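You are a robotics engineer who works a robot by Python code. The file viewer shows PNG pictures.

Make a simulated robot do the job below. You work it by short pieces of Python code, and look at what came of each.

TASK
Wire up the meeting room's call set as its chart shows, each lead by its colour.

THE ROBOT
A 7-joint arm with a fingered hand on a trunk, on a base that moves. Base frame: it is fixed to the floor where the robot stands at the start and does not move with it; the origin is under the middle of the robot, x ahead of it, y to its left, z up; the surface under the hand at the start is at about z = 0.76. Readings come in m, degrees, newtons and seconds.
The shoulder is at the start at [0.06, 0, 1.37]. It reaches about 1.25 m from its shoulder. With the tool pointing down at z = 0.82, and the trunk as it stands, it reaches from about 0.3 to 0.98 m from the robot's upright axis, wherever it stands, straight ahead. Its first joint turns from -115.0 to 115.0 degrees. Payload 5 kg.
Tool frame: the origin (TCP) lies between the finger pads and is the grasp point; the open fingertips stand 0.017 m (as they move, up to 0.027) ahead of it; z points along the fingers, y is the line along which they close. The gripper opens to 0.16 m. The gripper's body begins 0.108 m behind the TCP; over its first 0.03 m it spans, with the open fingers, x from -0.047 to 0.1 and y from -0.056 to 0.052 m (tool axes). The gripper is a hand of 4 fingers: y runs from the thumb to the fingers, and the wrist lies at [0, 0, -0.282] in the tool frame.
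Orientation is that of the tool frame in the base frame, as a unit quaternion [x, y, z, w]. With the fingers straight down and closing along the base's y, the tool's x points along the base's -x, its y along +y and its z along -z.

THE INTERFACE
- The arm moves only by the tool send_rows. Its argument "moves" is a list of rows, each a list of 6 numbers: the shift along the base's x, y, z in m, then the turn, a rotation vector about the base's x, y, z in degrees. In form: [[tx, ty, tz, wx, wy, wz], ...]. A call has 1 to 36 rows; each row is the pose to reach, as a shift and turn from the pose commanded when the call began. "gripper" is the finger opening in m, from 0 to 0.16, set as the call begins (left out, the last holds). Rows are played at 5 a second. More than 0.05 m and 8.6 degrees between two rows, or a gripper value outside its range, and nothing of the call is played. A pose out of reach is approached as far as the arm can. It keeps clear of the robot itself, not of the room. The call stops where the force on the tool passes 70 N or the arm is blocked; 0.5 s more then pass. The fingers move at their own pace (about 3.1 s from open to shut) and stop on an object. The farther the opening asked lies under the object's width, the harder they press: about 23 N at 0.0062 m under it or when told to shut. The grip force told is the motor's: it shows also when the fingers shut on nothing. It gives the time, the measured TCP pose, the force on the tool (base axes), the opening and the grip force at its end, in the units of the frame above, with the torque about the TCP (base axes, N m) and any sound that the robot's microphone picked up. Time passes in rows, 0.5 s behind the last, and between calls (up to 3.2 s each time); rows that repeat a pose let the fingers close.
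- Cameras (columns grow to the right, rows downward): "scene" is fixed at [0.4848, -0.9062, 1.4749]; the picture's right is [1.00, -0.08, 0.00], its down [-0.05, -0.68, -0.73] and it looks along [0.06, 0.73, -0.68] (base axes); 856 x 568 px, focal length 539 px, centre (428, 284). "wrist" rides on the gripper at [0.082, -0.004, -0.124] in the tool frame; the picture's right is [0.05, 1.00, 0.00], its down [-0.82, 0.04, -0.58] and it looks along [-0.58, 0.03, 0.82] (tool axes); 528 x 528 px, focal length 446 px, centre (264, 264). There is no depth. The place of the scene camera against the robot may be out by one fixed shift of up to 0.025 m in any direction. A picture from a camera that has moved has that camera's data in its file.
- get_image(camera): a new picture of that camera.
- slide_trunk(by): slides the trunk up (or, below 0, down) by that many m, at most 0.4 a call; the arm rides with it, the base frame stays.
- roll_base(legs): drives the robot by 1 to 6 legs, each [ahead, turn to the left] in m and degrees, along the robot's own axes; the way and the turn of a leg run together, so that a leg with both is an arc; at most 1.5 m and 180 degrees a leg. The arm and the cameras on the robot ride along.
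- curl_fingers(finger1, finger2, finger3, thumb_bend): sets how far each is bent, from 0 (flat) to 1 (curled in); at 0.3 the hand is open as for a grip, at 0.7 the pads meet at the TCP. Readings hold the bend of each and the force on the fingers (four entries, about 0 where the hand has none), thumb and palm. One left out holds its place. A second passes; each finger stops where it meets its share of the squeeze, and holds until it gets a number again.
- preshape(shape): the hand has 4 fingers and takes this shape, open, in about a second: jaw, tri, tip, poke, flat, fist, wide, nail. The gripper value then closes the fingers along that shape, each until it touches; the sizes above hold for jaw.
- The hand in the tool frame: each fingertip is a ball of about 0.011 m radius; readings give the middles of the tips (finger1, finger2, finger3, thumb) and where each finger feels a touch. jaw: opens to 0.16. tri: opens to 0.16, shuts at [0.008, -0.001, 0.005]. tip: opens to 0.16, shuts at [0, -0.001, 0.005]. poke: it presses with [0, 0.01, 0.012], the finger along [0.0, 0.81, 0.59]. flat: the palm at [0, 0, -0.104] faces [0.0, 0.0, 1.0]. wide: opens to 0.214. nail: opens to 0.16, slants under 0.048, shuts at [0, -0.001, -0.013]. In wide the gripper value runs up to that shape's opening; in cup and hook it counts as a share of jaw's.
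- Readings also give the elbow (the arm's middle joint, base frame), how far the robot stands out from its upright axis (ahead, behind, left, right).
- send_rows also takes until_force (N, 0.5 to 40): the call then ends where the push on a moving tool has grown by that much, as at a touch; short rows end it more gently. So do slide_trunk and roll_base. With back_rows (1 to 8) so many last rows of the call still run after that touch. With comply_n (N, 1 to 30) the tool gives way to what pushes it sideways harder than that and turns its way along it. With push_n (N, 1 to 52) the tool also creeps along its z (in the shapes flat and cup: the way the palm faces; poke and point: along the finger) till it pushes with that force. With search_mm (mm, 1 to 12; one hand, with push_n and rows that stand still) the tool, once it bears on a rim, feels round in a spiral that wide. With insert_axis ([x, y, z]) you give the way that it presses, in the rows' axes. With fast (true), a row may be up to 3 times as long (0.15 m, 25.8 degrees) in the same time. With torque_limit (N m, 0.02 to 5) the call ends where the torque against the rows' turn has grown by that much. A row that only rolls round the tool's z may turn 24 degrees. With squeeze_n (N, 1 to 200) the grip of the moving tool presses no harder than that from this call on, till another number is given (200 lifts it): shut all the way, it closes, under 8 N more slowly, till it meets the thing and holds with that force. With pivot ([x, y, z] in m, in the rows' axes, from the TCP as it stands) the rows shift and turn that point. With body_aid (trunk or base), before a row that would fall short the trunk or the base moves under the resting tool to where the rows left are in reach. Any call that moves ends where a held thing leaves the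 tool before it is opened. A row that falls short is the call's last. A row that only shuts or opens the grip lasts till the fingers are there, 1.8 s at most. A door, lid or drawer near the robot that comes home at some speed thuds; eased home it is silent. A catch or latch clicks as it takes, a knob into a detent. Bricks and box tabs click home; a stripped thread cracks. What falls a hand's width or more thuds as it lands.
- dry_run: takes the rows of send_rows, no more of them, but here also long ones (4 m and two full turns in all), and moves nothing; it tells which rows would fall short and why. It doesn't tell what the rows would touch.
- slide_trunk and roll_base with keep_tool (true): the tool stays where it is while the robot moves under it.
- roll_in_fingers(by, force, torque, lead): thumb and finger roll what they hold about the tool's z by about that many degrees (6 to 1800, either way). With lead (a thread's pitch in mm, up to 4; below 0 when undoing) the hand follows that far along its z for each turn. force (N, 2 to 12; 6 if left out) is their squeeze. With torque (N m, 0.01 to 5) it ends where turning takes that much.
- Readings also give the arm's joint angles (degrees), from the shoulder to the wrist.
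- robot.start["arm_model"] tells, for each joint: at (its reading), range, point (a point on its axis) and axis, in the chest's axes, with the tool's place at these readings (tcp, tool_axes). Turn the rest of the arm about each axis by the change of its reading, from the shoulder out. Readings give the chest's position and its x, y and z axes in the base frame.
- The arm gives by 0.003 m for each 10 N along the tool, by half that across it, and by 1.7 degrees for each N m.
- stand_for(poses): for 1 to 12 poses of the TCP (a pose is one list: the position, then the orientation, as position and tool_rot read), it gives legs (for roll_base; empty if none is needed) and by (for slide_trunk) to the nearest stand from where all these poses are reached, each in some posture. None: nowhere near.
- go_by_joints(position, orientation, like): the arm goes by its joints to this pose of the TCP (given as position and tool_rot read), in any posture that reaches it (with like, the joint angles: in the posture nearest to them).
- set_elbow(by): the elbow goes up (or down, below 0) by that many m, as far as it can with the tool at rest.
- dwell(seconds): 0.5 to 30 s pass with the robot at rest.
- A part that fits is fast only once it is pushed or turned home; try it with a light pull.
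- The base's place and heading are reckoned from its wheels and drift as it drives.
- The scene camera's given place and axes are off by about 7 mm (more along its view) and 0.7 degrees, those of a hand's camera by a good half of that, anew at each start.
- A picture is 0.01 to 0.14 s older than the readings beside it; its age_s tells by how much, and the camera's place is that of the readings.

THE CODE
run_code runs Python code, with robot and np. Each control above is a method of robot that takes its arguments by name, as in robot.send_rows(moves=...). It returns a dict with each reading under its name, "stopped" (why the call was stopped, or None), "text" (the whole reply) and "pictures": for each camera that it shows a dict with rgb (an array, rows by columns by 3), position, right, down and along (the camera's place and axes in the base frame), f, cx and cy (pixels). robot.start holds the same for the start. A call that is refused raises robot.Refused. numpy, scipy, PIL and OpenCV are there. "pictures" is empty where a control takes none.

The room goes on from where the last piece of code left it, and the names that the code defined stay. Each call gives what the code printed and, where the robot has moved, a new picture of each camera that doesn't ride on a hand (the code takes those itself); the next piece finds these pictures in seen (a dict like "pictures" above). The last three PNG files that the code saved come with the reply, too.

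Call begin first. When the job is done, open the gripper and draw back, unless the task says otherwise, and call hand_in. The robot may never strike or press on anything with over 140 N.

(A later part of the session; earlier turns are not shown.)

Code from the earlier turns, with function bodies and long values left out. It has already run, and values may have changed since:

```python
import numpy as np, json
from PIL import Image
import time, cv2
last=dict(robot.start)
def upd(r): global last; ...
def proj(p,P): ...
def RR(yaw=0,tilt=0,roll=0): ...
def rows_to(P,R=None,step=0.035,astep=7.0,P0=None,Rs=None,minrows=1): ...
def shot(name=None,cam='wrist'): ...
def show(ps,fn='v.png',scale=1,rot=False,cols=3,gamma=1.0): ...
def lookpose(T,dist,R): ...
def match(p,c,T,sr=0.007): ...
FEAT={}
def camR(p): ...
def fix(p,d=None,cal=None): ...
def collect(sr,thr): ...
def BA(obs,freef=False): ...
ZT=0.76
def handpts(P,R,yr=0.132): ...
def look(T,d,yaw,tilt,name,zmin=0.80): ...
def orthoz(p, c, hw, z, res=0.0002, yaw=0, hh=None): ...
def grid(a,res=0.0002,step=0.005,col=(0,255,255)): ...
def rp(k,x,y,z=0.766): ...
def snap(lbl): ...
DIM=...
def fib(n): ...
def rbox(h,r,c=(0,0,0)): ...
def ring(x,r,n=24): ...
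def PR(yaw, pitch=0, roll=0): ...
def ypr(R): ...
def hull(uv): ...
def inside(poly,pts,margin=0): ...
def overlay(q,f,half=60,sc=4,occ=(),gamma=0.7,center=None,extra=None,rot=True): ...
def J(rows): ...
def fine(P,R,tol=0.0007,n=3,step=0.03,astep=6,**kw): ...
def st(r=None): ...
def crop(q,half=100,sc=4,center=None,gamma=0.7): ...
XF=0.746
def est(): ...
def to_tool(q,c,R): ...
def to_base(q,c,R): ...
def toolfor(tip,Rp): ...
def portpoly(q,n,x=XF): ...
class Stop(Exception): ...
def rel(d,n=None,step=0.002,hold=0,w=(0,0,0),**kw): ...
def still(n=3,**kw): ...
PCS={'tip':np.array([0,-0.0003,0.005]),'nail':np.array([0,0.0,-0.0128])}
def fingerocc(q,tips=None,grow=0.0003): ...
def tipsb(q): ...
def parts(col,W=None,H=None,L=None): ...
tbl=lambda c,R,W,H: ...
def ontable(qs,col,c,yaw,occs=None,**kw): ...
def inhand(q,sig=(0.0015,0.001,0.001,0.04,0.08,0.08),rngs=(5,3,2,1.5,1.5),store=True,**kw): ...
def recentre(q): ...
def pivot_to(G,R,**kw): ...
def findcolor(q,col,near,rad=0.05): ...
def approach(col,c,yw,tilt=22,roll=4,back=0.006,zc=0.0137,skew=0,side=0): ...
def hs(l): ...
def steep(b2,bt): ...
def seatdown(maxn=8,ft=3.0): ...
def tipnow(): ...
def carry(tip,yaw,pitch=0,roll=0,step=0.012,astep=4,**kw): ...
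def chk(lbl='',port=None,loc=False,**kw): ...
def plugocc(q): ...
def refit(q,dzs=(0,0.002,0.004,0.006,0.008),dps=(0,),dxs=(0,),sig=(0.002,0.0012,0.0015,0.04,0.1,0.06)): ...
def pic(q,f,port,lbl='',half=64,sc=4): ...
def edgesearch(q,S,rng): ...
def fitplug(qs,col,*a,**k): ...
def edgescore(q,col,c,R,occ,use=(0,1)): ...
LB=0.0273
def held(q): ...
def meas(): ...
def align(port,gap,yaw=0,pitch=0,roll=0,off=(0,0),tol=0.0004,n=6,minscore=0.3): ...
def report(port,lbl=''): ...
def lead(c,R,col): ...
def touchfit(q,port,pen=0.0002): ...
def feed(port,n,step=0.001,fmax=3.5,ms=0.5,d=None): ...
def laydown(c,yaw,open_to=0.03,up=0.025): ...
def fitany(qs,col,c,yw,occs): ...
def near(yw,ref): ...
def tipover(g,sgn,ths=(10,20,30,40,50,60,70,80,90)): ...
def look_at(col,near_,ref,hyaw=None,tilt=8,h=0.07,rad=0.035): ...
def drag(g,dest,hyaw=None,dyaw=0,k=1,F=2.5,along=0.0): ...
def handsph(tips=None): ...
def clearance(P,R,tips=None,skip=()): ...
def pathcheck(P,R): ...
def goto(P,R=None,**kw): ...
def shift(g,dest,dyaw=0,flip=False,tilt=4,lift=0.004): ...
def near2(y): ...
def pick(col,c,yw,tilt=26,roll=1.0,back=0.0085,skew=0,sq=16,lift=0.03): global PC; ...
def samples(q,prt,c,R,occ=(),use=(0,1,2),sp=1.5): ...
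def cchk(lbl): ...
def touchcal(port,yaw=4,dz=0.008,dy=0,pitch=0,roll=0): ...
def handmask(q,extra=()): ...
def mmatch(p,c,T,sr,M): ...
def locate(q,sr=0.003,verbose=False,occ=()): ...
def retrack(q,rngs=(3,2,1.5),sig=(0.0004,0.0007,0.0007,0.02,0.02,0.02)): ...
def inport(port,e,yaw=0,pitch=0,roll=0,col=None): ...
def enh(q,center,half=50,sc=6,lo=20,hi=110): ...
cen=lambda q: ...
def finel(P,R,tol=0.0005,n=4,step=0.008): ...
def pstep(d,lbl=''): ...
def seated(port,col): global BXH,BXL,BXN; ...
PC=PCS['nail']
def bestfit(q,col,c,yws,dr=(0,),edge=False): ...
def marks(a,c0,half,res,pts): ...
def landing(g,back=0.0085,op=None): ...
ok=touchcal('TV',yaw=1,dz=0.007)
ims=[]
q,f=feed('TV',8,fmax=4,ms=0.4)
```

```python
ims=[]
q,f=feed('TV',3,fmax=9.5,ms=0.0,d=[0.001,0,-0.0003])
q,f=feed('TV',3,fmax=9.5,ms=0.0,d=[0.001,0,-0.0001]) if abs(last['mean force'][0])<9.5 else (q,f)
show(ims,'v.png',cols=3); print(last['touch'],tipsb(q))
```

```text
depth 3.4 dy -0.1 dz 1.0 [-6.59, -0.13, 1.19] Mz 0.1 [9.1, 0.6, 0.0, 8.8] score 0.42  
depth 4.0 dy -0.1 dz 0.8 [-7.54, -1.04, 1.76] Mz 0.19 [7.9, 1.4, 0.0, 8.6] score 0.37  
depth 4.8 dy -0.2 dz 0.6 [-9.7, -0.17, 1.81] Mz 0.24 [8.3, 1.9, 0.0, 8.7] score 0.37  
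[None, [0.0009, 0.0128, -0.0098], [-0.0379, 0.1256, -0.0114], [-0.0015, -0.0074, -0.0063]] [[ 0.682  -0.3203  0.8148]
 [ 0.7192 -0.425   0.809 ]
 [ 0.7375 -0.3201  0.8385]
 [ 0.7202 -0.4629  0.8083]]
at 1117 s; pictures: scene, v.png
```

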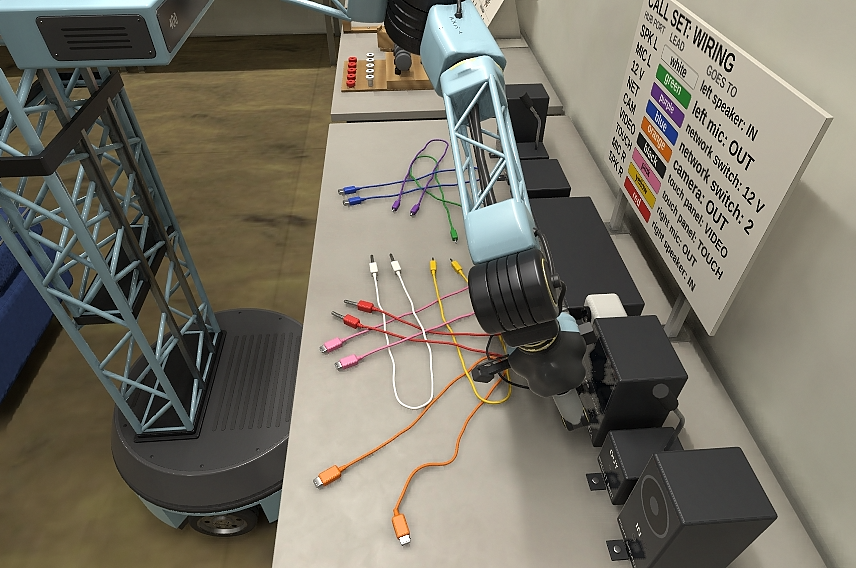

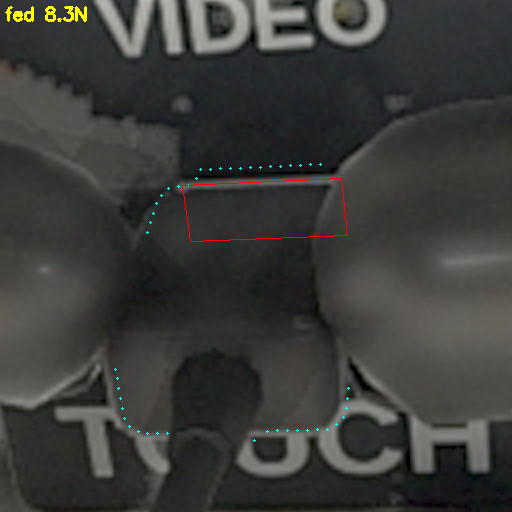

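```python
ims=[]
for i in range(5):
    q,f=feed('TV',1,fmax=15,ms=0.0,d=[0.001,0,0])
    if 'snap' in str(last.get('heard','')) or abs(last['mean force'][0])>16: break
show(ims[-3:],'v.png',cols=3); print(last['touch'],tipsb(q))
```

```text
depth 5.1 dy -0.3 dz 0.5 [-10.2, -0.36, 2.06] Mz 0.29 [8.5, 2.4, 0.1, 8.6] score 0.32  
depth 6.4 dy -0.6 dz 0.8 [-11.61, -1.41, 0.69] Mz 0.26 [9.0, 1.8, 0.0, 8.7] score 0.26  
depth 6.6 dy -0.8 dz 1.0 [-10.95, -1.23, 0.57] Mz 0.17 [9.0, 1.3, 0.0, 8.8] score 0.16  
depth 8.1 dy -0.7 dz 1.1 [-12.05, -0.97, 1.92] Mz 0.35 [8.9, 2.7, 0.0, 8.8] score 0.11  
depth 9.0 dy -1.1 dz 0.6 [-12.6, -1.27, 0.78] Mz 0.47 [8.9, 3.6, 0.0, 8.5] score 0.16  
[None, [0.0012, 0.0131, -0.0104], [-0.0382, 0.1309, -0.0183], [0.0007, -0.0086, -0.0071]] [[ 0.6856 -0.3214  0.814 ]
 [ 0.7233 -0.426   0.8088]
 [ 0.7366 -0.3157  0.8459]
 [ 0.7243 -0.4623  0.8103]]
at 1122 s; pictures: scene, v.png
```

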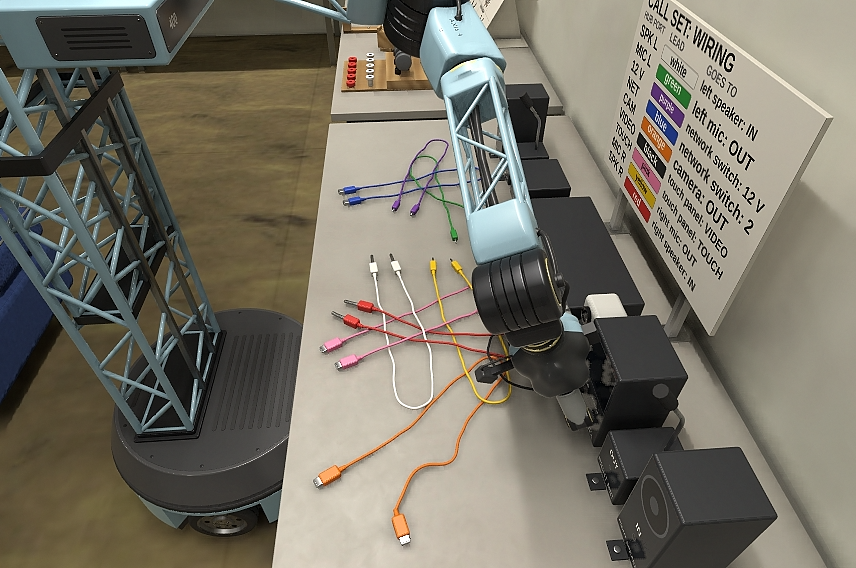

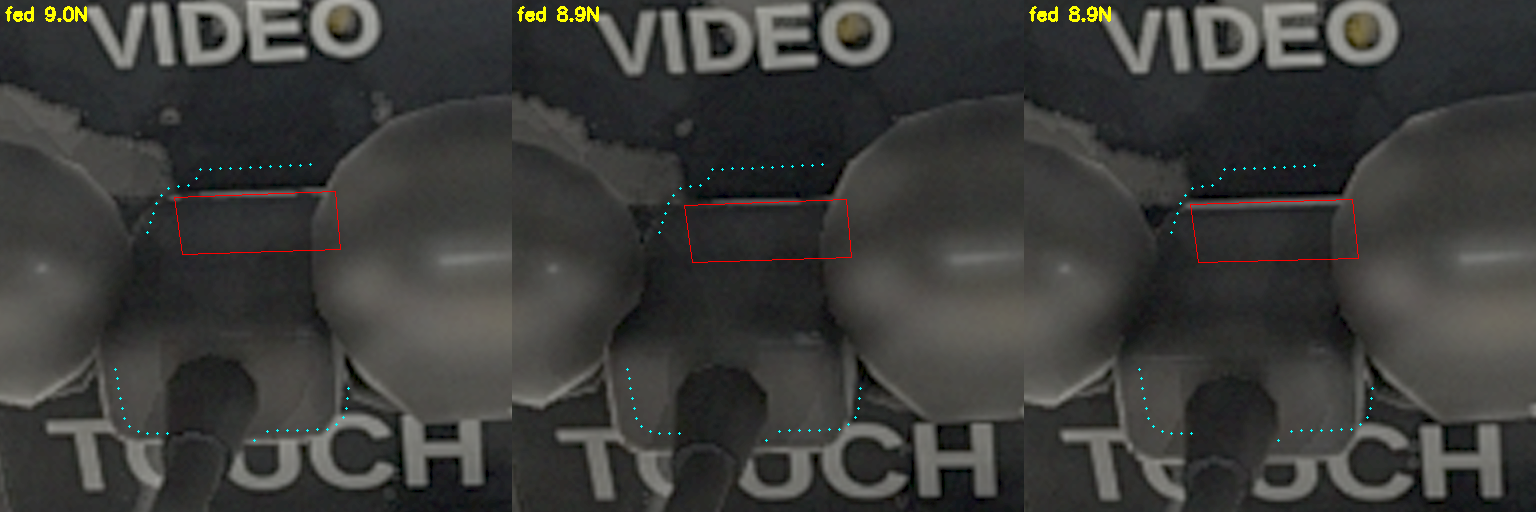

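```python
ims=[]
def unload(fx=-1.0,maxn=8):
    for i in range(maxn):
        F=last.get('mean force',last['contact_force'])[0]
        if F>fx: break
        rel([-min(0.002,max(0.0007,-F*0.0003)),0,0],n=1,hold=3)
    print('unloaded',last['mean force'],last['finger forces'])
def depthfit(q,port,col,es=None):
    Lt=DIM[col][2][0]; es=np.arange(0.001,Lt+0.0016,0.0005) if es is None else es; occ=fingerocc(q); S=[]
    for e in es:
        f=inport(port,e,col=col); S.append(edgescore(q,col,f['c'],f['R'],occ))
    i=int(np.argmax(S)); return es[i],S[i]
def portview(q,port,col,lbl='',e=None):
    if e is None: e,s=depthfit(q,port,col)
    else: s=0
    f=inport(port,e,col=col); a=overlay(q,f,64,4,fingerocc(q),center=proj(q,f['c']),gamma=0.55,extra=[(portpoly(q,port),(255,0,0))])
    cv2.putText(a,'%s e%.1f s%.2f'%(lbl,e*1000,s),(5,20),0,0.6,(255,255,0),2); ims.append(a); print(lbl,'depth',round(e*1000,1),'score',round(s,2)); return e,s
unload(fx=-2.5)
still(6,gripper=0.032,squeeze_n=200); st()
rel([-0.004,0,0.012],step=0.003); rel([-0.012,0,0.02],step=0.006,hold=3)
q=locate(est(),verbose=True); portview(q,'TV','blk','released')
show(ims+[q['rgb'][::-1,::-1]],'v.png',cols=3)
```

```text
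unloaded [-0.62, -2.81, 2.11] [0.0, 5.4, 3.7, 0.0, 9.9, 0.1]
t 1128.7 pos [0.7268, -0.4409, 0.7962] F [-2.72, -0.09, 1.52] w 0.0317 gf 0.0 ff [0.0, 0.0, 3.8, 0.0, 0.0, 0.0] tips [-0.0001, 0.0277, -0.0111] [-0.0007, -0.0289, -0.0141] b [0.01, 0.67, 0.01, 0.52] | touch: [-, -, [-0.0378, 0.124, -0.0108], -]
locate [('CAM', 0.82), ('l_TV', 0.92), ('n_CAM', 0.84), ('n_T2', 0.91)] d [ 0.4 -0.   0.1] [-0.02 -0.01  0.01] res 0.17
released depth 2.0 score 0.64
at 1132 s; pictures: scene, v.png
```

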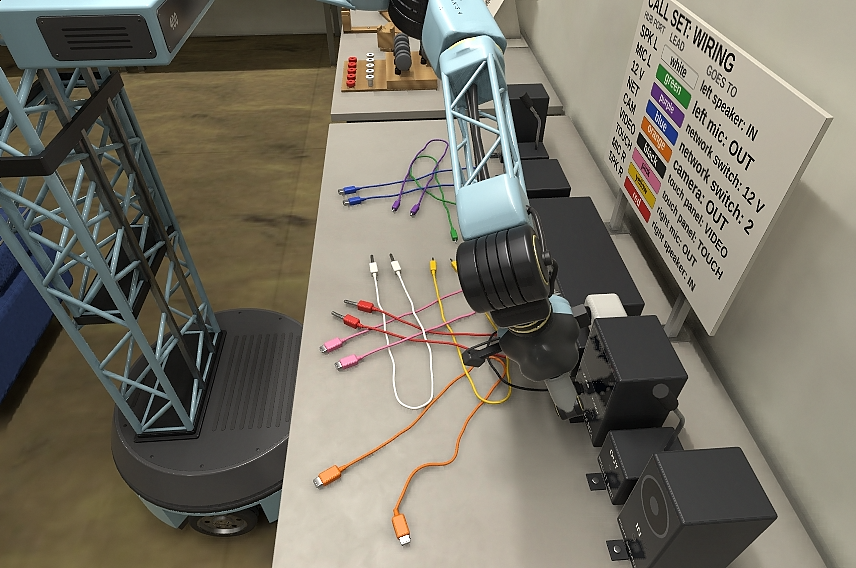

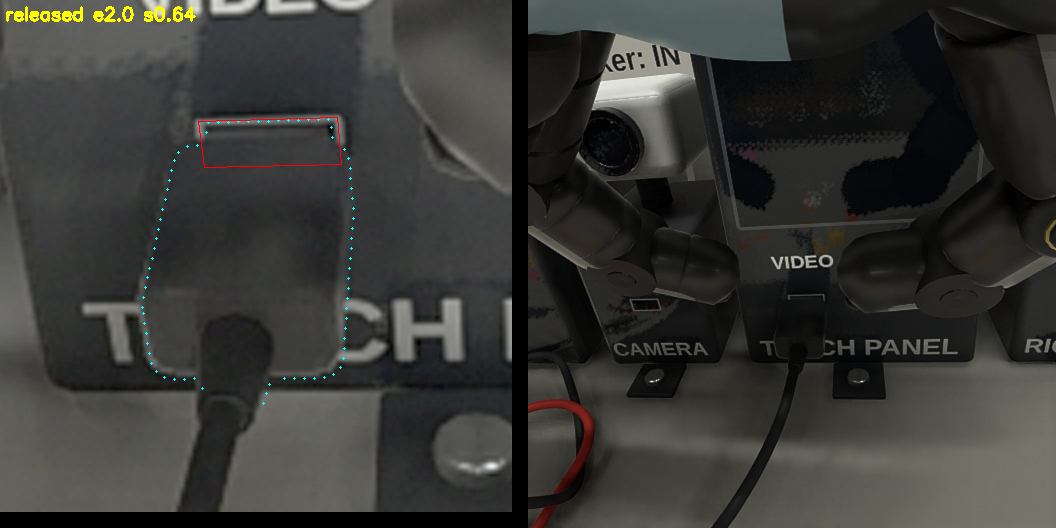

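```python
ims=[]
def totip(w=0.016,shape='tip'):
    global PC
    upd(robot.preshape(shape=shape)); PC=PCS[shape]; still(12 if w<0.05 else 6,gripper=w,squeeze_n=200)
def ballgo(B,R,tol=0.0005,step=0.008,n=4):
    """put the point midway between the two pads at B (camera-fixed)"""
    t=np.array(last['fingertips']); m=0.5*(t[1]+t[3]); m[1]=0.5*((t[1][1]-0.011)+(t[3][1]+0.0125))
    return finel(np.array(B)-R@m,R,tol=tol,step=step,n=n)
def behind(port,col,e,tilt=30,yaw=0,gap=0.016,dy=0,dz=0):
    X=FEAT[port]['X']; xr=XF+e-DIM[col][2][0]-LB; R=RR(yaw,tilt,1.5); B=np.array([xr-gap,X[1]+dy,X[2]+dz])
    goto(B+[-0.004,0,0.028]-R@PC,R,step=0.015,hold=1)
    q=locate(est()); portview(q,port,col,'above')
    goto(B+[-0.002,0,0.006]-R@PC,R,step=0.006)
    q=ballgo(B,R); print('balls',tipsb(q)[[1,3]].round(4).tolist(),last['mean force']); return q
rel([-0.025,0,0.01],step=0.01)
totip(0.018)
q=behind('TV','blk',0.002,gap=0.019,dy=0.001); portview(q,'TV','blk','behind')
show(ims,'v.png',cols=3)
```

```text
above depth 2.0 score 0.64
balls [[0.6937, -0.4217, 0.7997], [0.6921, -0.4632, 0.8004]] [0.12, 0.21, 0.09]
behind depth 1.5 score 0.73
at 1145 s; pictures: scene, v.png
```

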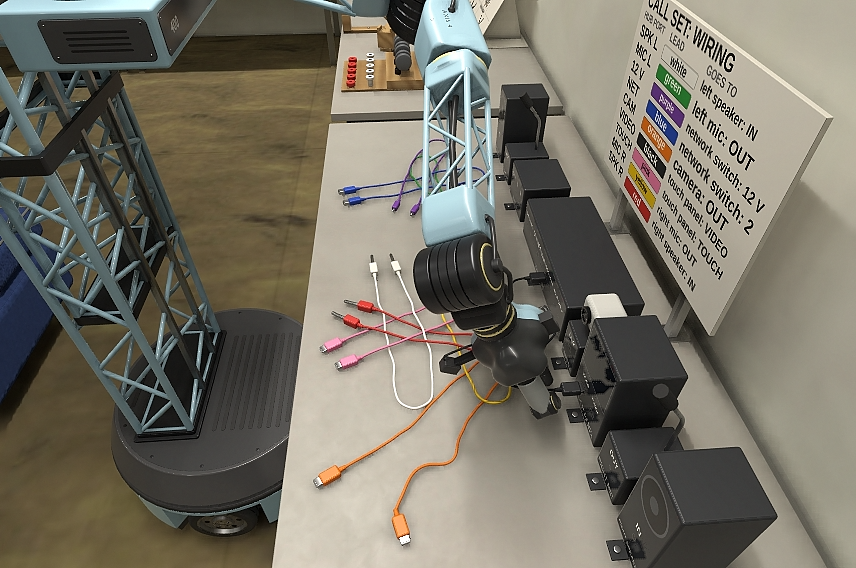

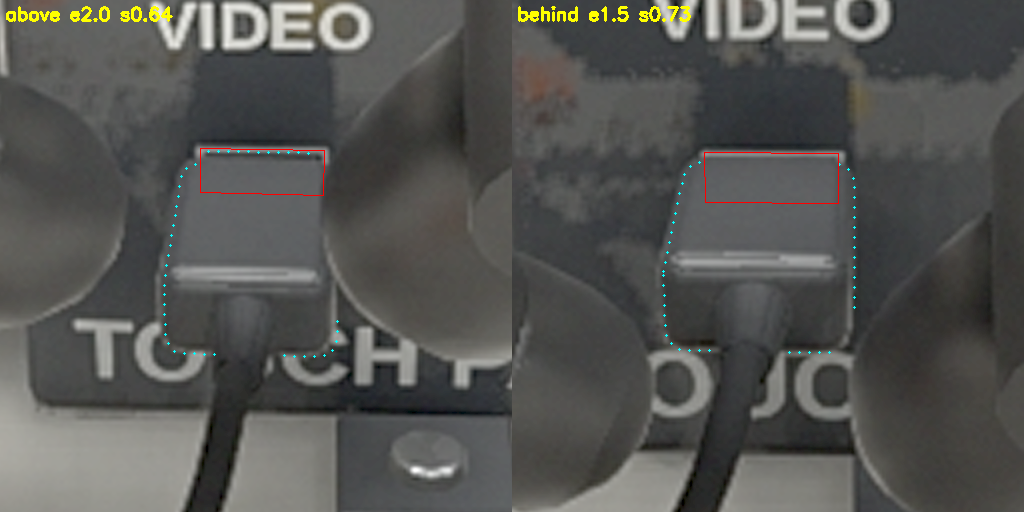

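```python
ims=[]
def shove(port,col,fmax=20,n=22,step=0.001,after=2):
    X=FEAT[port]['X']; snapped=False; k=0; q=locate(est()); tb=tipsb(q); y0=0.5*(tb[1][1]+tb[3][1])
    for i in range(n):
        tb=tipsb(q); m=0.5*(tb[1]+tb[3]); dy=np.clip(y0-m[1],-0.0003,0.0003); dz=np.clip(X[2]-m[2],-0.0003,0.0003)
        r=rel([step,dy if abs(y0-m[1])>0.0004 else 0,dz if abs(X[2]-m[2])>0.0004 else 0],n=1,hold=3); q=locate(est()); tb=tipsb(q); m=0.5*(tb[1]+tb[3])
        print('ball x %.4f dy %.1f dz %.1f'%(m[0],(m[1]-X[1])*1000,(m[2]-X[2])*1000),r['mean force'],r['finger forces'][:5],r.get('heard',''),r['stopped'] or '')
        if r.get('heard'): snapped=True
        if snapped: k+=1
        if k>after or abs(r['mean force'][0])>fmax or r['stopped'] or r['finger forces'][2]>3: break
    return snapped,q
rel([0.003,0.0009,0],n=2,hold=1)
still(8,gripper=0.003,squeeze_n=6); q=locate(est()); portview(q,'TV','blk','closed'); st()
ok,q=shove('TV','blk'); portview(q,'TV','blk','pushed')
show(ims,'v.png',cols=3)
```

```text
closed depth 2.5 score 0.67
t 1148.0 pos [0.6944, -0.4395, 0.8046] F [-1.06, -0.03, 0.09] w 0.0 gf 3.2 ff [0.0, 0.3, 0.0, 0.0, 0.3, 0.0] tips [0.0004, 0.0101, 0.0068] [-0.0005, -0.0125, 0.0053] b [0.15, 0.7, 0.14, 0.7] | touch: [-, -, -, [-0.0038, -0.0031, 0.0112]]
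ball x 0.6973 dy 0.8 dz -0.3 [-3.2, 0.06, -0.09] [0.0, 0.6, 0.0, 0.1, 0.5]  
ball x 0.6976 dy 0.9 dz -0.4 [-4.99, -0.47, 0.12] [0.0, 1.0, 0.0, 0.0, 0.8]  
ball x 0.6976 dy 1.1 dz -0.5 [-7.16, 0.07, 0.12] [0.0, 1.4, 0.0, 0.0, 0.9]  
ball x 0.6982 dy 1.3 dz 0.3 [-9.36, 0.01, 0.0] [0.0, 1.7, 0.1, 0.0, 1.1]  
ball x 0.6990 dy 0.5 dz 0.0 [-9.66, 0.42, -0.39] [0.0, 1.7, 0.1, 0.0, 1.4]  
ball x 0.6993 dy 0.1 dz 0.1 [-11.09, 0.15, -0.03] [0.0, 1.9, 0.0, 0.1, 1.6]  
ball x 0.7017 dy 2.1 dz 1.6 [-9.54, 0.36, 0.21] [0.0, 1.6, 0.0, 0.0, 1.1] snap 
ball x 0.7032 dy 1.3 dz 0.3 [-8.41, 0.04, 0.15] [0.1, 1.8, 0.0, 0.0, 1.3]  
ball x 0.7036 dy 1.4 dz 0.4 [-9.8, 0.12, -0.12] [0.0, 2.0, 0.0, 0.0, 1.5]  
pushed depth 6.5 score 0.67
at 1157 s; pictures: scene, v.png
```

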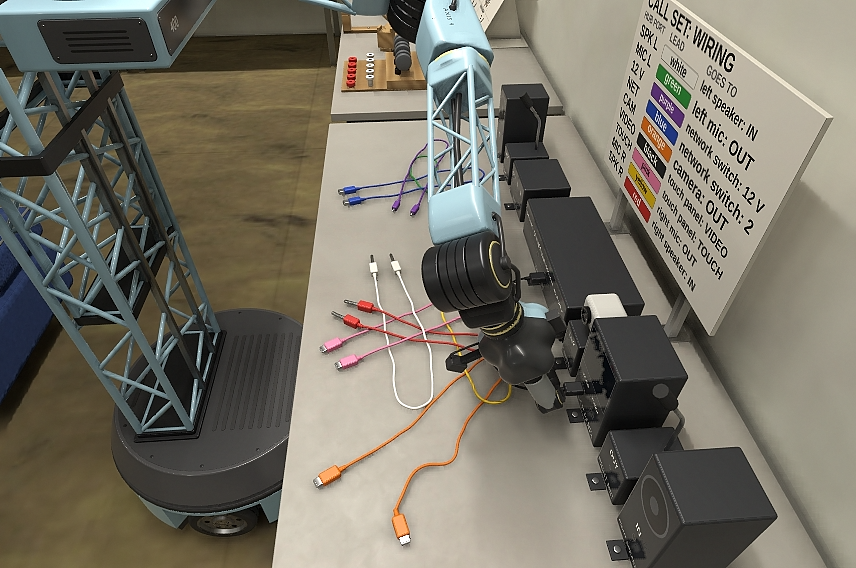

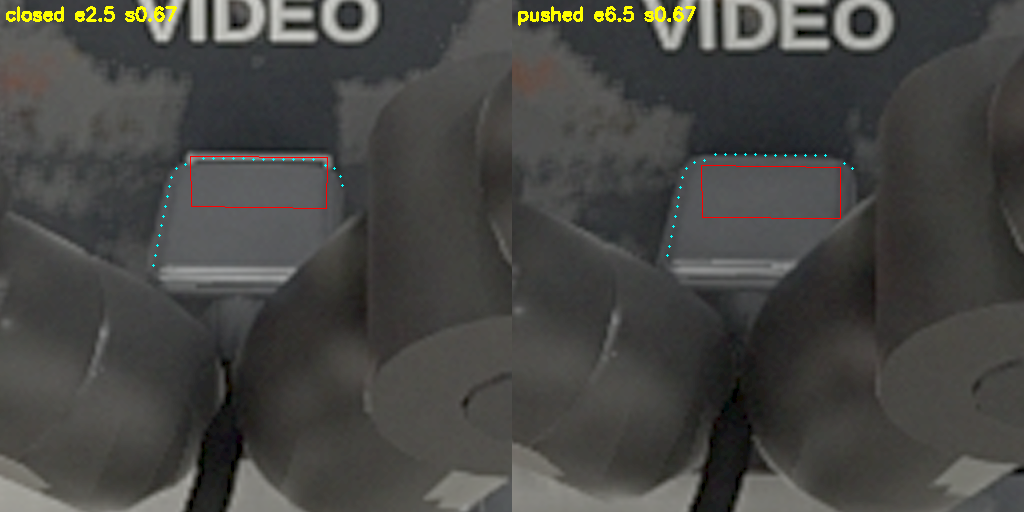

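```python
ims=[]
ok,q=shove('TV','blk',fmax=13.5,n=4)
def letgo(port,col,w=0.016):
    unload(fx=-1.5); rel([-0.001,0,0],n=1)
    still(6,gripper=w,squeeze_n=200); rel([-0.004,0,0.014],step=0.004)
    X=FEAT[port]['X']; R=RR(0,12,0); goto(np.array([0.672,X[1],0.845])-R@PC,R,step=0.012,hold=3)
    q=locate(est()); e,s=portview(q,port,col,'seat'); ims.append(crop(q,64,4,center=proj(q,X+[-0.014,0,0]),gamma=0.5)); return e,s
letgo('TV','blk'); seated('TV','blk')
show(ims,'v.png',cols=3)
```

```text
ball x 0.7037 dy 0.9 dz 0.7 [-11.65, -0.61, 0.17] [0.1, 2.1, 0.1, 0.1, 1.9]  
ball x 0.7041 dy 0.8 dz 0.2 [-14.22, -1.17, 0.59] [0.1, 2.2, 0.0, 0.1, 2.9]  
unloaded [-1.32, -1.55, 1.24] [0.1, 0.2, 0.1, 0.1, 0.8, 0.0]
seat depth 2.5 score 0.38
at 1168 s; pictures: scene, v.png
```

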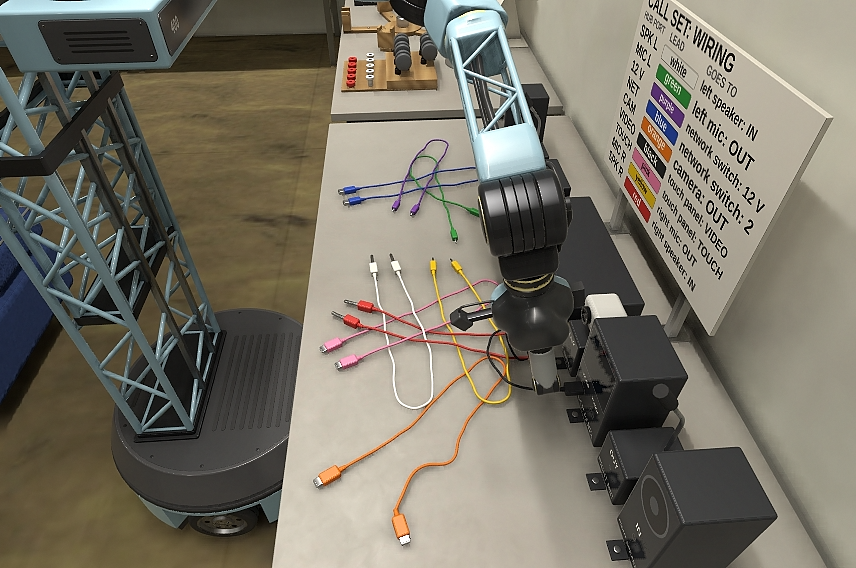

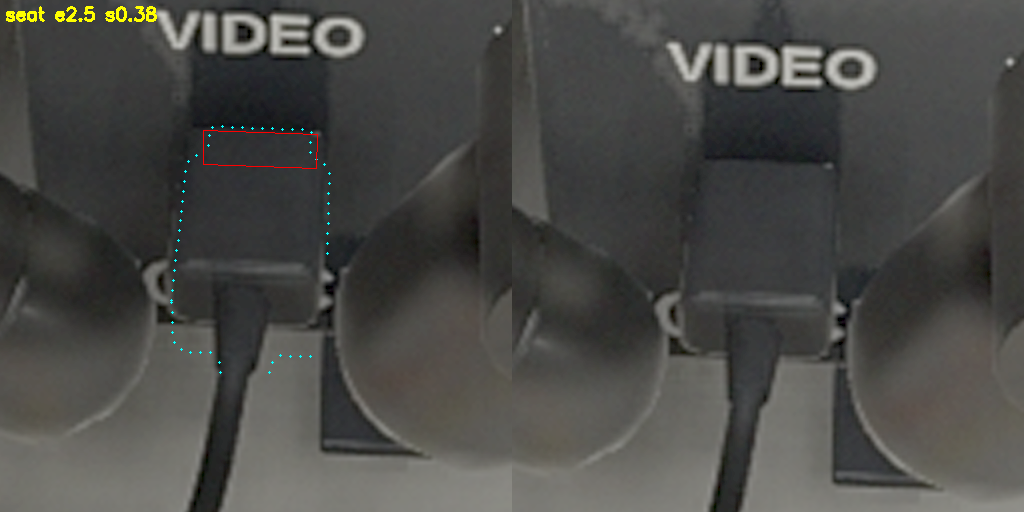

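```python
ims=[]
q=locate(est(),verbose=True)
def ov(q,port,col,e,sc=6,half=42):
    f=inport(port,e,col=col); a=overlay(q,f,half,sc,fingerocc(q),center=proj(q,f['c']),gamma=0.5); cv2.putText(a,'%s e%.1f'%(port,e*1000),(5,20),0,0.6,(255,255,0),2); ims.append(a)
for e in (0.007,0.008,0.009): ov(q,'TV','blk',e)
R=RR(0,12,0); rel([-0.01,0,0.02],step=0.01); goto(np.array([0.662,-0.196,0.865])-R@PC,R,step=0.025);goto(np.array([0.672,-0.196,0.845])-R@PC,R,step=0.012,hold=3)
q=locate(est(),verbose=True)
for e in (0.007,0.008,0.009): ov(q,'hVID','blk',e)
show(ims,'v.png',cols=3)
```

```text
locate [('l_TV', 0.92), ('n_RM', 0.81)] d [ 0.1 -0.8 -0.1] [-0.01 -0.   -0.  ] res 0.24
locate [('hMICL', 0.93), ('hCAM', 0.94), ('l_hCAM', 0.96), ('l_hVID', 0.94)] d [-0.4 -0.4 -0.5] [-0.01  0.02 -0.  ] res 0.06
at 1173 s; pictures: scene, v.png
```

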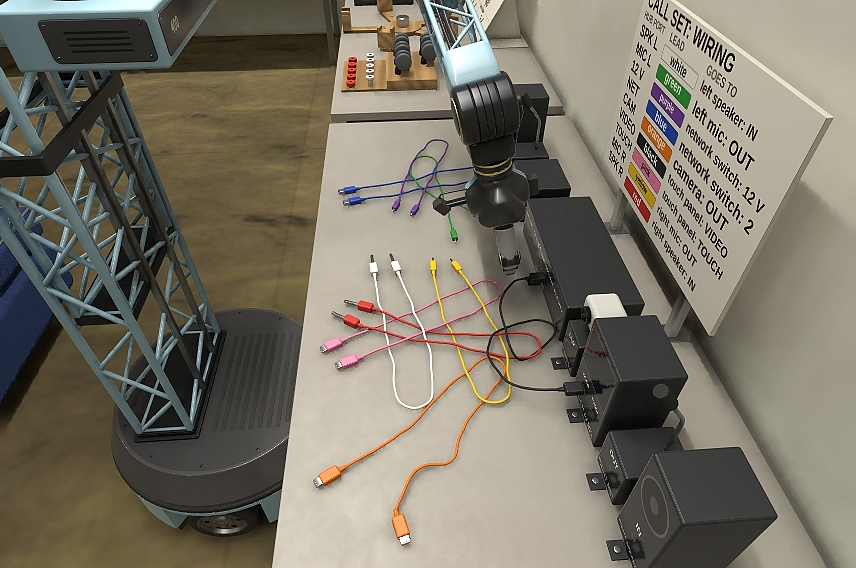

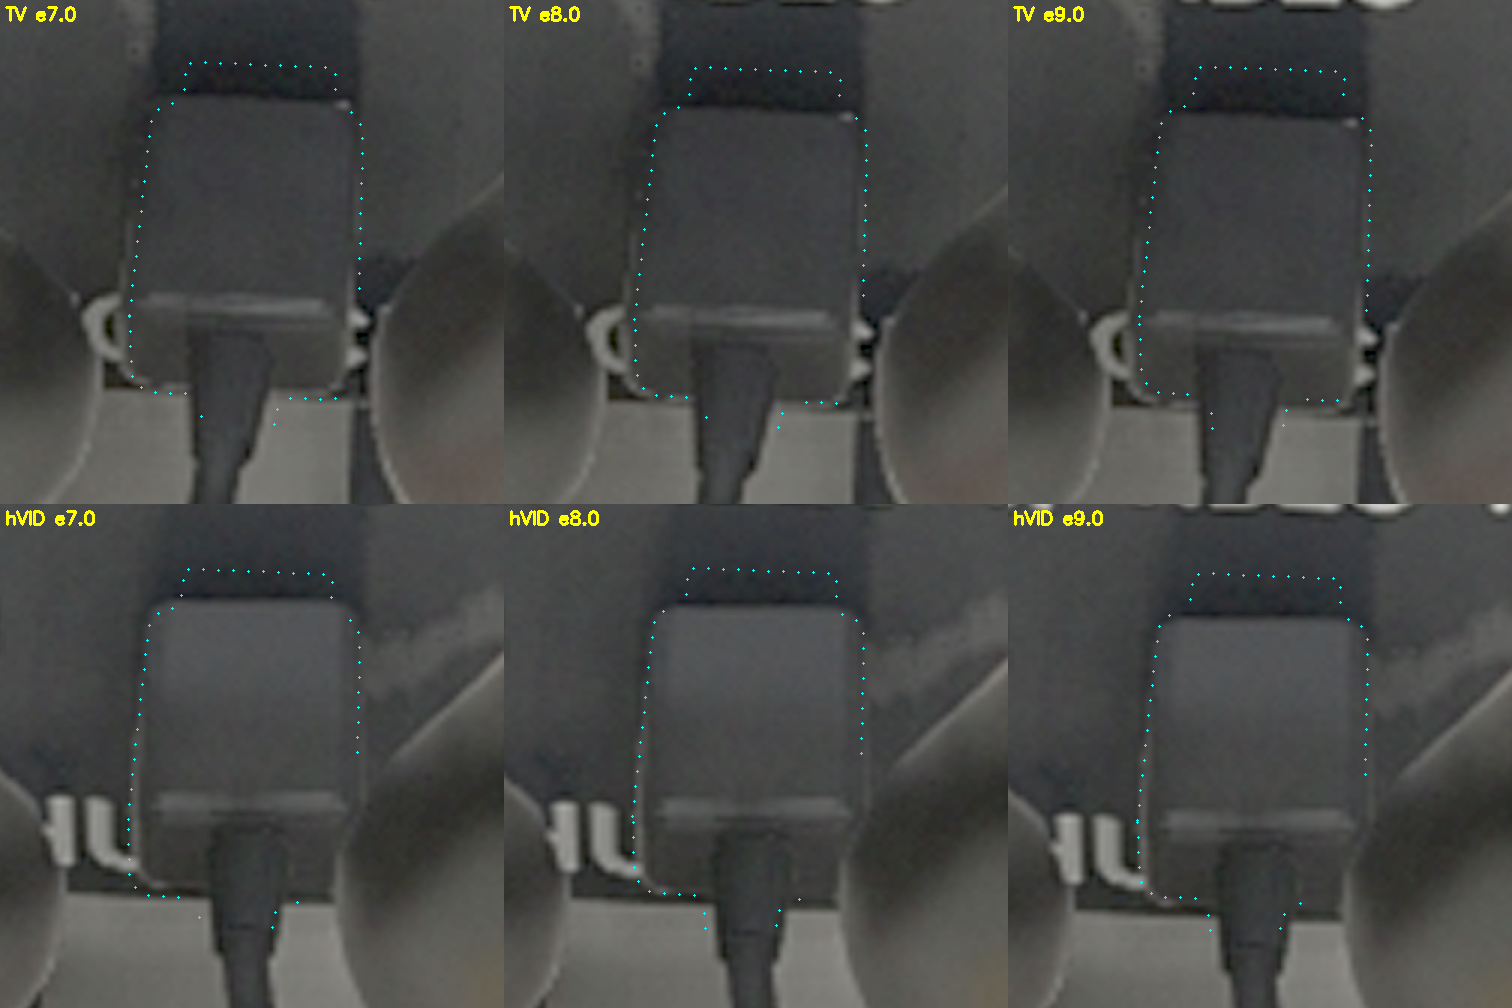

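```python
ims=[]
R=RR(0,-15,0); Q=[]
for c in [(0.56,-0.36),(0.54,-0.17),(0.56,0.10)]:
    goto(lookpose([c[0],c[1],ZT],0.40,R),R,step=0.035,hold=3); Q.append(est())
s=shot(cam='scene')
show([q['rgb'][::-1,::-1] for q in Q],'v.png',cols=3,scale=1.25)
Image.fromarray(orthoz(s,(0.54,-0.2),0.48,ZT+0.003,res=0.0008)).save('o.png')
```

```text
goto None pos [0.4654 0.0923 0.9824] err 0.0039 0.13 F [0.2, -0.1, 0.3]
at 1180 s; pictures: scene, v.png, o.png
```

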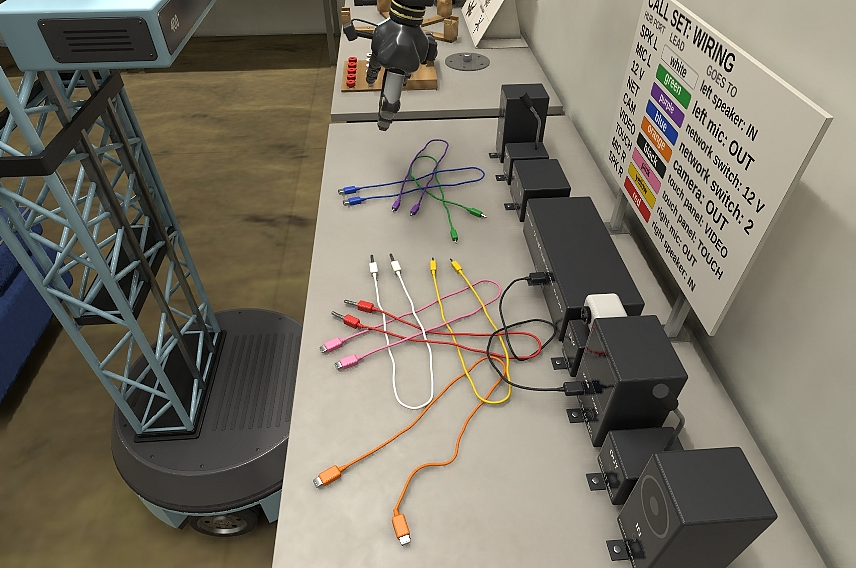

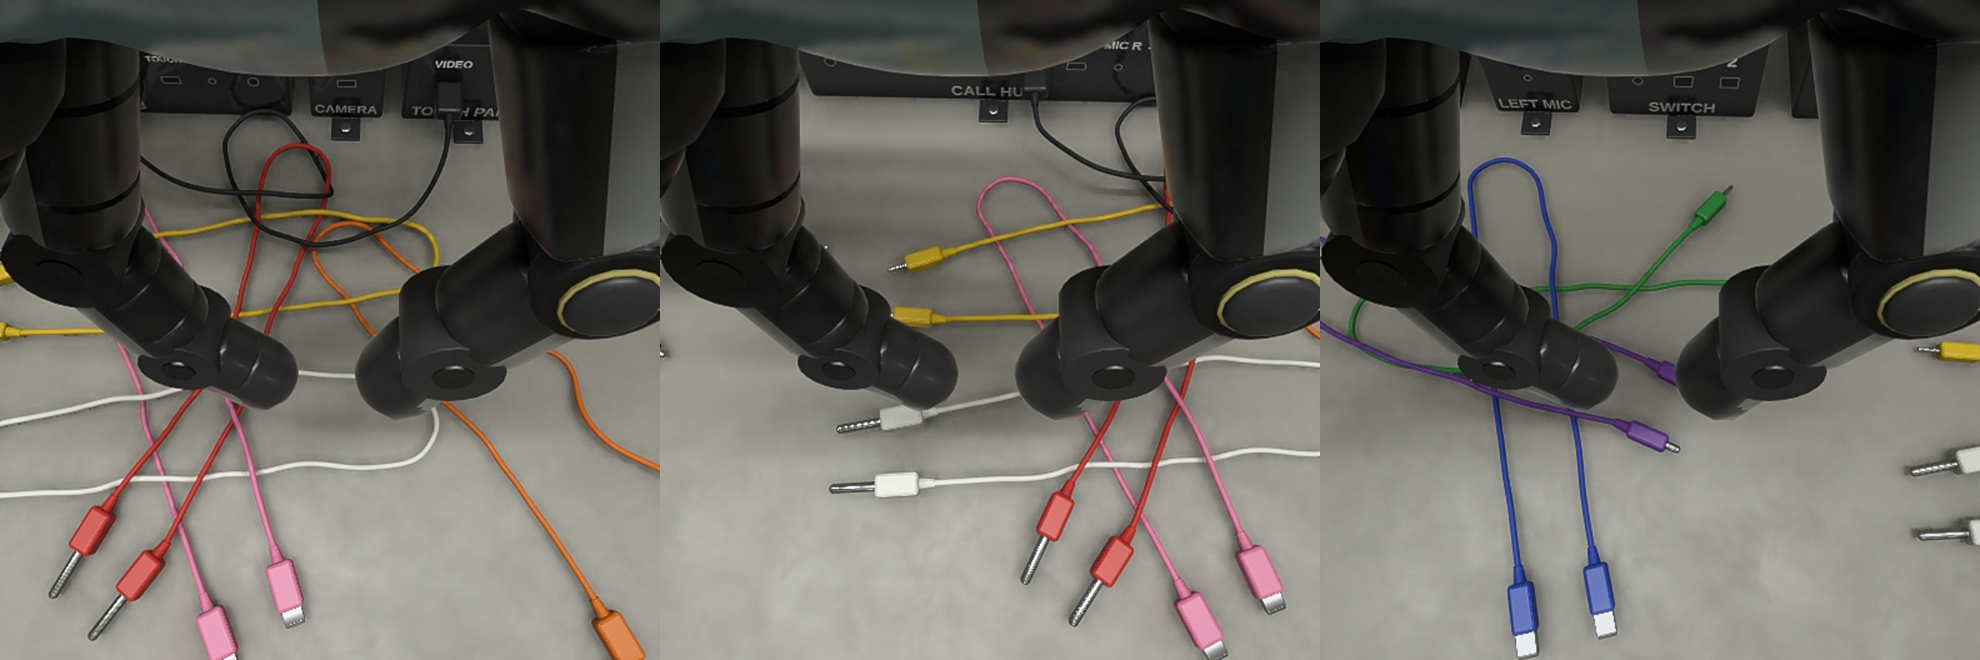

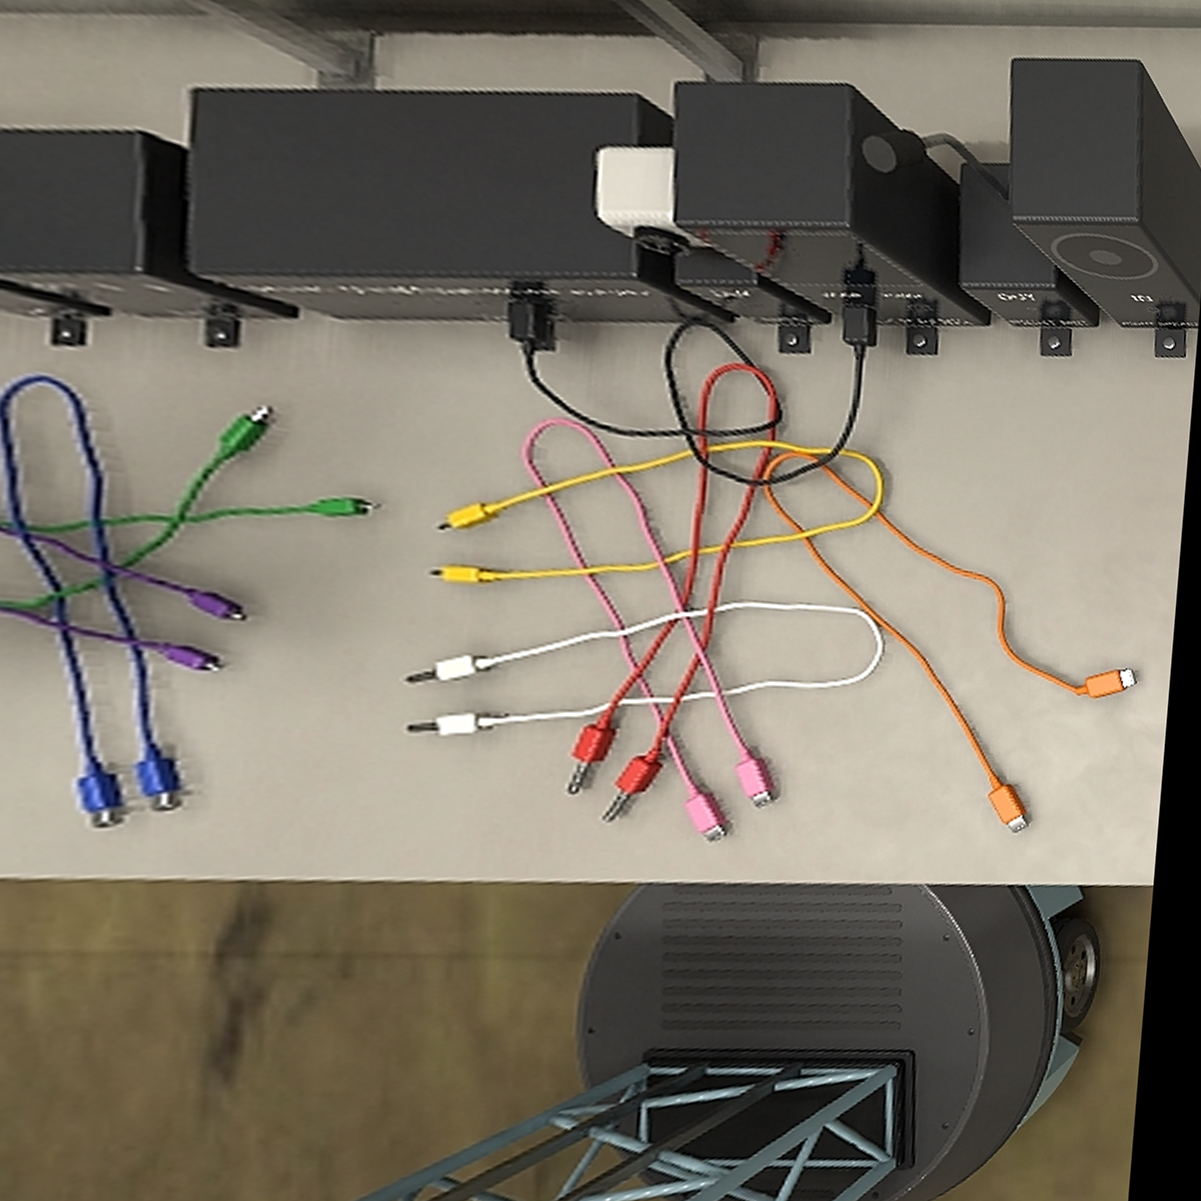

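```python
print([ (j['range']) for j in robot.start['arm_model']['joints']] if 'joints' in robot.start['arm_model'] else robot.start['arm_model'])
print(last['text'])
def dry(P,R):
    rows=rows_to(np.array(P),R,0.1,25); r=robot.dry_run(moves=J(rows)); print(r['text'][:700])
dry([0.6,-0.1,0.85],RR(108,26,0))
```

```text
{'at': [81.27, 44.96, 26.51, 112.1, -37.18, 31.53, -118.96], 'range': [[-112.0, 112.0], [-18.0, 155.0], [-147.0, 147.0], [2.0, 147.0], [-164.0, 164.0], [-115.0, 115.0], [-172.0, 172.0]], 'point': [[0.06, 0.0002, -0.0999], [0.06, 0.0003, 0.0001], [0.076, -0.1043, 0.1061], [0.1367, -0.3724, 0.3261], [0.2172, -0.447, 0.2185], [0.3606, -0.5267, -0.0485], [0.3605, -0.5268, -0.1185]], 'axis': [[0.0, -0.0002, -1.0], [0.9884, 0.1518, 0.0], [0.1073, -0.6983, 0.7078], [0.8365, 0.4481, 0.3153], [0.4575, -0.2545, -0.852], [0.4842, 0.8749, -0.0014], [-0.0001, -0.0015, -1.0]], 'slides': [False, False, False, False, False, False, False], 'tcp': [0.3605, -0.5272, -0.3302], 'tool_axes': [[-1.0, 0.0, 0.0001], [0.0, 1.0, -0.0015], [-0.0001, -0.0015, -1.0]]}
time: 1179.8
position: [0.4654, 0.0923, 0.9824]
tool_rot: [0.0, 0.992, -0.001, -0.13]
contact_force: [0.2, -0.1, 0.3]
mean force: [-0.46, 0.38, -0.19]
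moment: [0.0, -0.02, 0.04]
gripper_width: 0.0153
grasp_force: 0.1
shape: tip
bend: [0.01, 0.66, 0.01, 0.66]
finger forces: [0.0, 0.0, 0.1, 0.0, 0.1, 0.1]
fingertips: [[0.0301, 0.1252, -0.0156], [0.0011, 0.0188, 0.0071], [-0.0292, 0.1254, -0.0148], [0.0002, -0.0208, 0.0041]]
joint angles: [-70.4, 90.0, -77.0, 128.3, -94.6, -87.8, 32.8]
elbow: [0.2664, 0.4563, 1.3431]
joints allow a turn about the tool's z of: [140.0, -200.0]
trunk travel left (down, up): [-0.714, 0.276]
robot x, y, heading: [-0.0046, -0.0027, -0.0]
stands out: [0.603, 0.31, 0.54, 0.35]
chest position: [0.0001, 0.0013, 1.3515]
chest axes: [[1.0, 0.0, 0.0], [0.0, 1.0, -0.0004], [0.0, 0.0004, 1.0]]
every row is in reach
fingertips at the last pose, as now bent (base frame): [[0.493, -0.17, 0.851], [0.583, -0.103, 0.845], [0.477, -0.119, 0.878], [0.621, -0.092, 0.847]]
at 1180 s; pictures: scene
```

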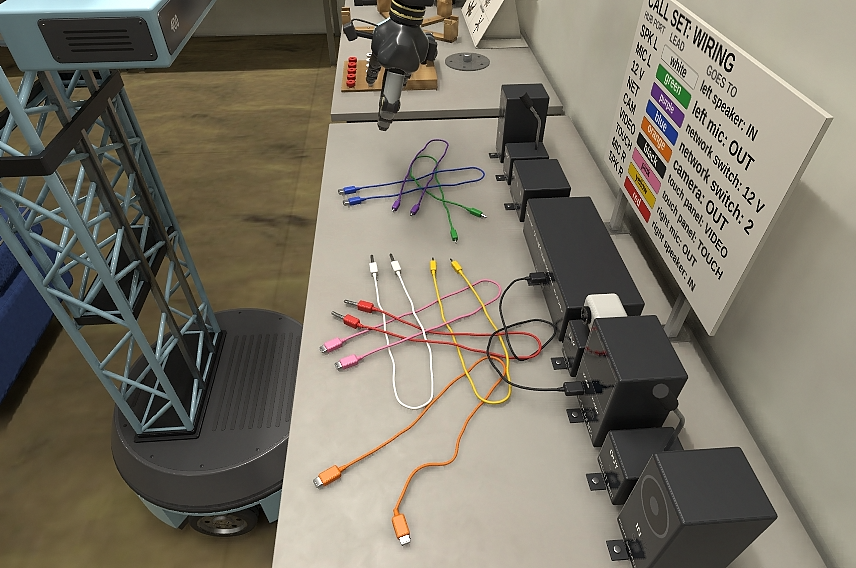

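```python
ims=[]
totip(0.022,'nail')
goto(np.array([0.55,-0.08,0.93]),RR(60,5,0))
q,g=look_at('yel',(0.605,-0.10),108,rad=0.028)
c2,y2=findcolor(q,'yel',(0.56,-0.09),0.028); g2=fitany([q],'yel',c2,near(y2,88),[fingerocc(q)])
show([q['rgb'][::-1,::-1],overlay(q,g,70,4,fingerocc(q)),marks(orthoz(q,g['c'],0.08,ZT+0.005,res=0.0003),g['c'],0.08,0.0003,landing(g))],'v.png',cols=3); st()
```

```text
yel ON EDGE [ 0.593  -0.1178  0.7655] [111.  -0. -90.] scores [np.float64(0.95), np.float64(0.94)]
Traceback (most recent call last):
  File "code103", line 6, in <module>
    c2,y2=findcolor(q,'yel',(0.56,-0.09),0.028); g2=fitany([q],'yel',c2,near(y2,88),[fingerocc(q)])
          ~~~~~~~~~^^^^^^^^^^^^^^^^^^^^^^^^^^^^
  File "code29", line 11, in findcolor
    i=1+np.argmin(np.hypot(*(cen[1:]-N).T)); ys,xs=np.nonzero(lab==i); P=np.stack([near[0]+(N-ys)*res,near[1]+(N-xs)*res],1)
        ~~~~~~~~~^^^^^^^^^^^^^^^^^^^^^^^^^^
ValueError: attempt to get argmin of an empty sequence
at 1190 s; pictures: scene
```

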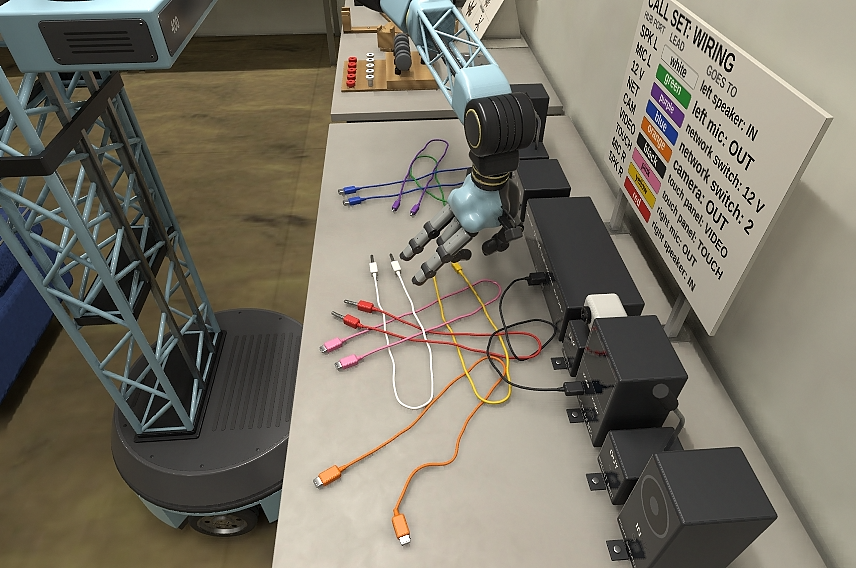

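```python
SQ=('yel','grn','pur','red','wht')
def fitany(qs,col,c,yw,occs):
    out=[]
    for rl,h in ((0,DIM[col][1]),(-90,DIM[col][0]))[:1 if col in SQ else 2]:
        sig=[0.004,0.004,0.0005,0.005,0.005,0.1] if rl==0 else [0.004,0.0005,0.004,0.005,0.1,0.005]
        g=fitplug(qs,col,[c[0],c[1],ZT+h/2],PR(yw,0,rl),occs,sig=sig,use=(0,1),rngs=(10,8,5,3,2,1.5))
        g['score']=np.mean([edgescore(q,col,g['c'],g['R'],o) for q,o in zip(qs,occs)]); g['edge']=rl!=0; out.append(g)
    out.sort(key=lambda g:-g['score']); g=out[0]
    print(col,'ON EDGE' if g['edge'] else 'flat',g['c'],ypr(g['R']).round(1),'scores',[round(float(o['score']),2) for o in out]); return g
g=fitany([q],'yel',g['c'],111,[fingerocc(q)])
c2,y2=findcolor(Q[1],'yel',(0.548,-0.112),0.028); g2=fitany([Q[1]],'yel',c2,near(y2,88),[fingerocc(Q[1])])
def landing(g,back=0.0085,op=None):
    W=DIM[g['col']][0]; op=op or W+0.01; R=PR(ypr(g['R'])[0]); c=g['c']
    return [(c+R@[-back,op/2+0.011,0],0.011),(c+R@[-back,-op/2-0.0125,0],0.0125),(c+R@[-back-0.003,op/2+0.036,0],0.007),(c+R@[-back-0.004,-op/2-0.037,0],0.007),(c+R@[-back-0.03,0.124,0],0.011)]
show([q['rgb'][::-1,::-1],overlay(q,g,70,4,fingerocc(q)),marks(orthoz(Q[1],g['c'],0.12,ZT+0.005,res=0.0004),g['c'],0.08,0.0004,landing(g))],'v.png',cols=3); st()
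```

```text
yel flat [ 0.5928 -0.1174  0.7652] [111.3  -0.    0.1] scores [0.94]
yel flat [ 0.5476 -0.1151  0.7655] [87.3 -0.  -0. ] scores [0.96]
t 1190.4 pos [0.6229, -0.1507, 0.82] F [0.34, -0.25, 0.18] w 0.0219 gf 0.1 ff [0.0, 0.0, 0.0, 0.1, 0.1, 0.0] tips [-0.0004, 0.0211, -0.0119] [-0.0004, -0.0246, -0.0144] b [0.01, 0.7, 0.01, 0.55] |
at 1190 s; pictures: v.png
```

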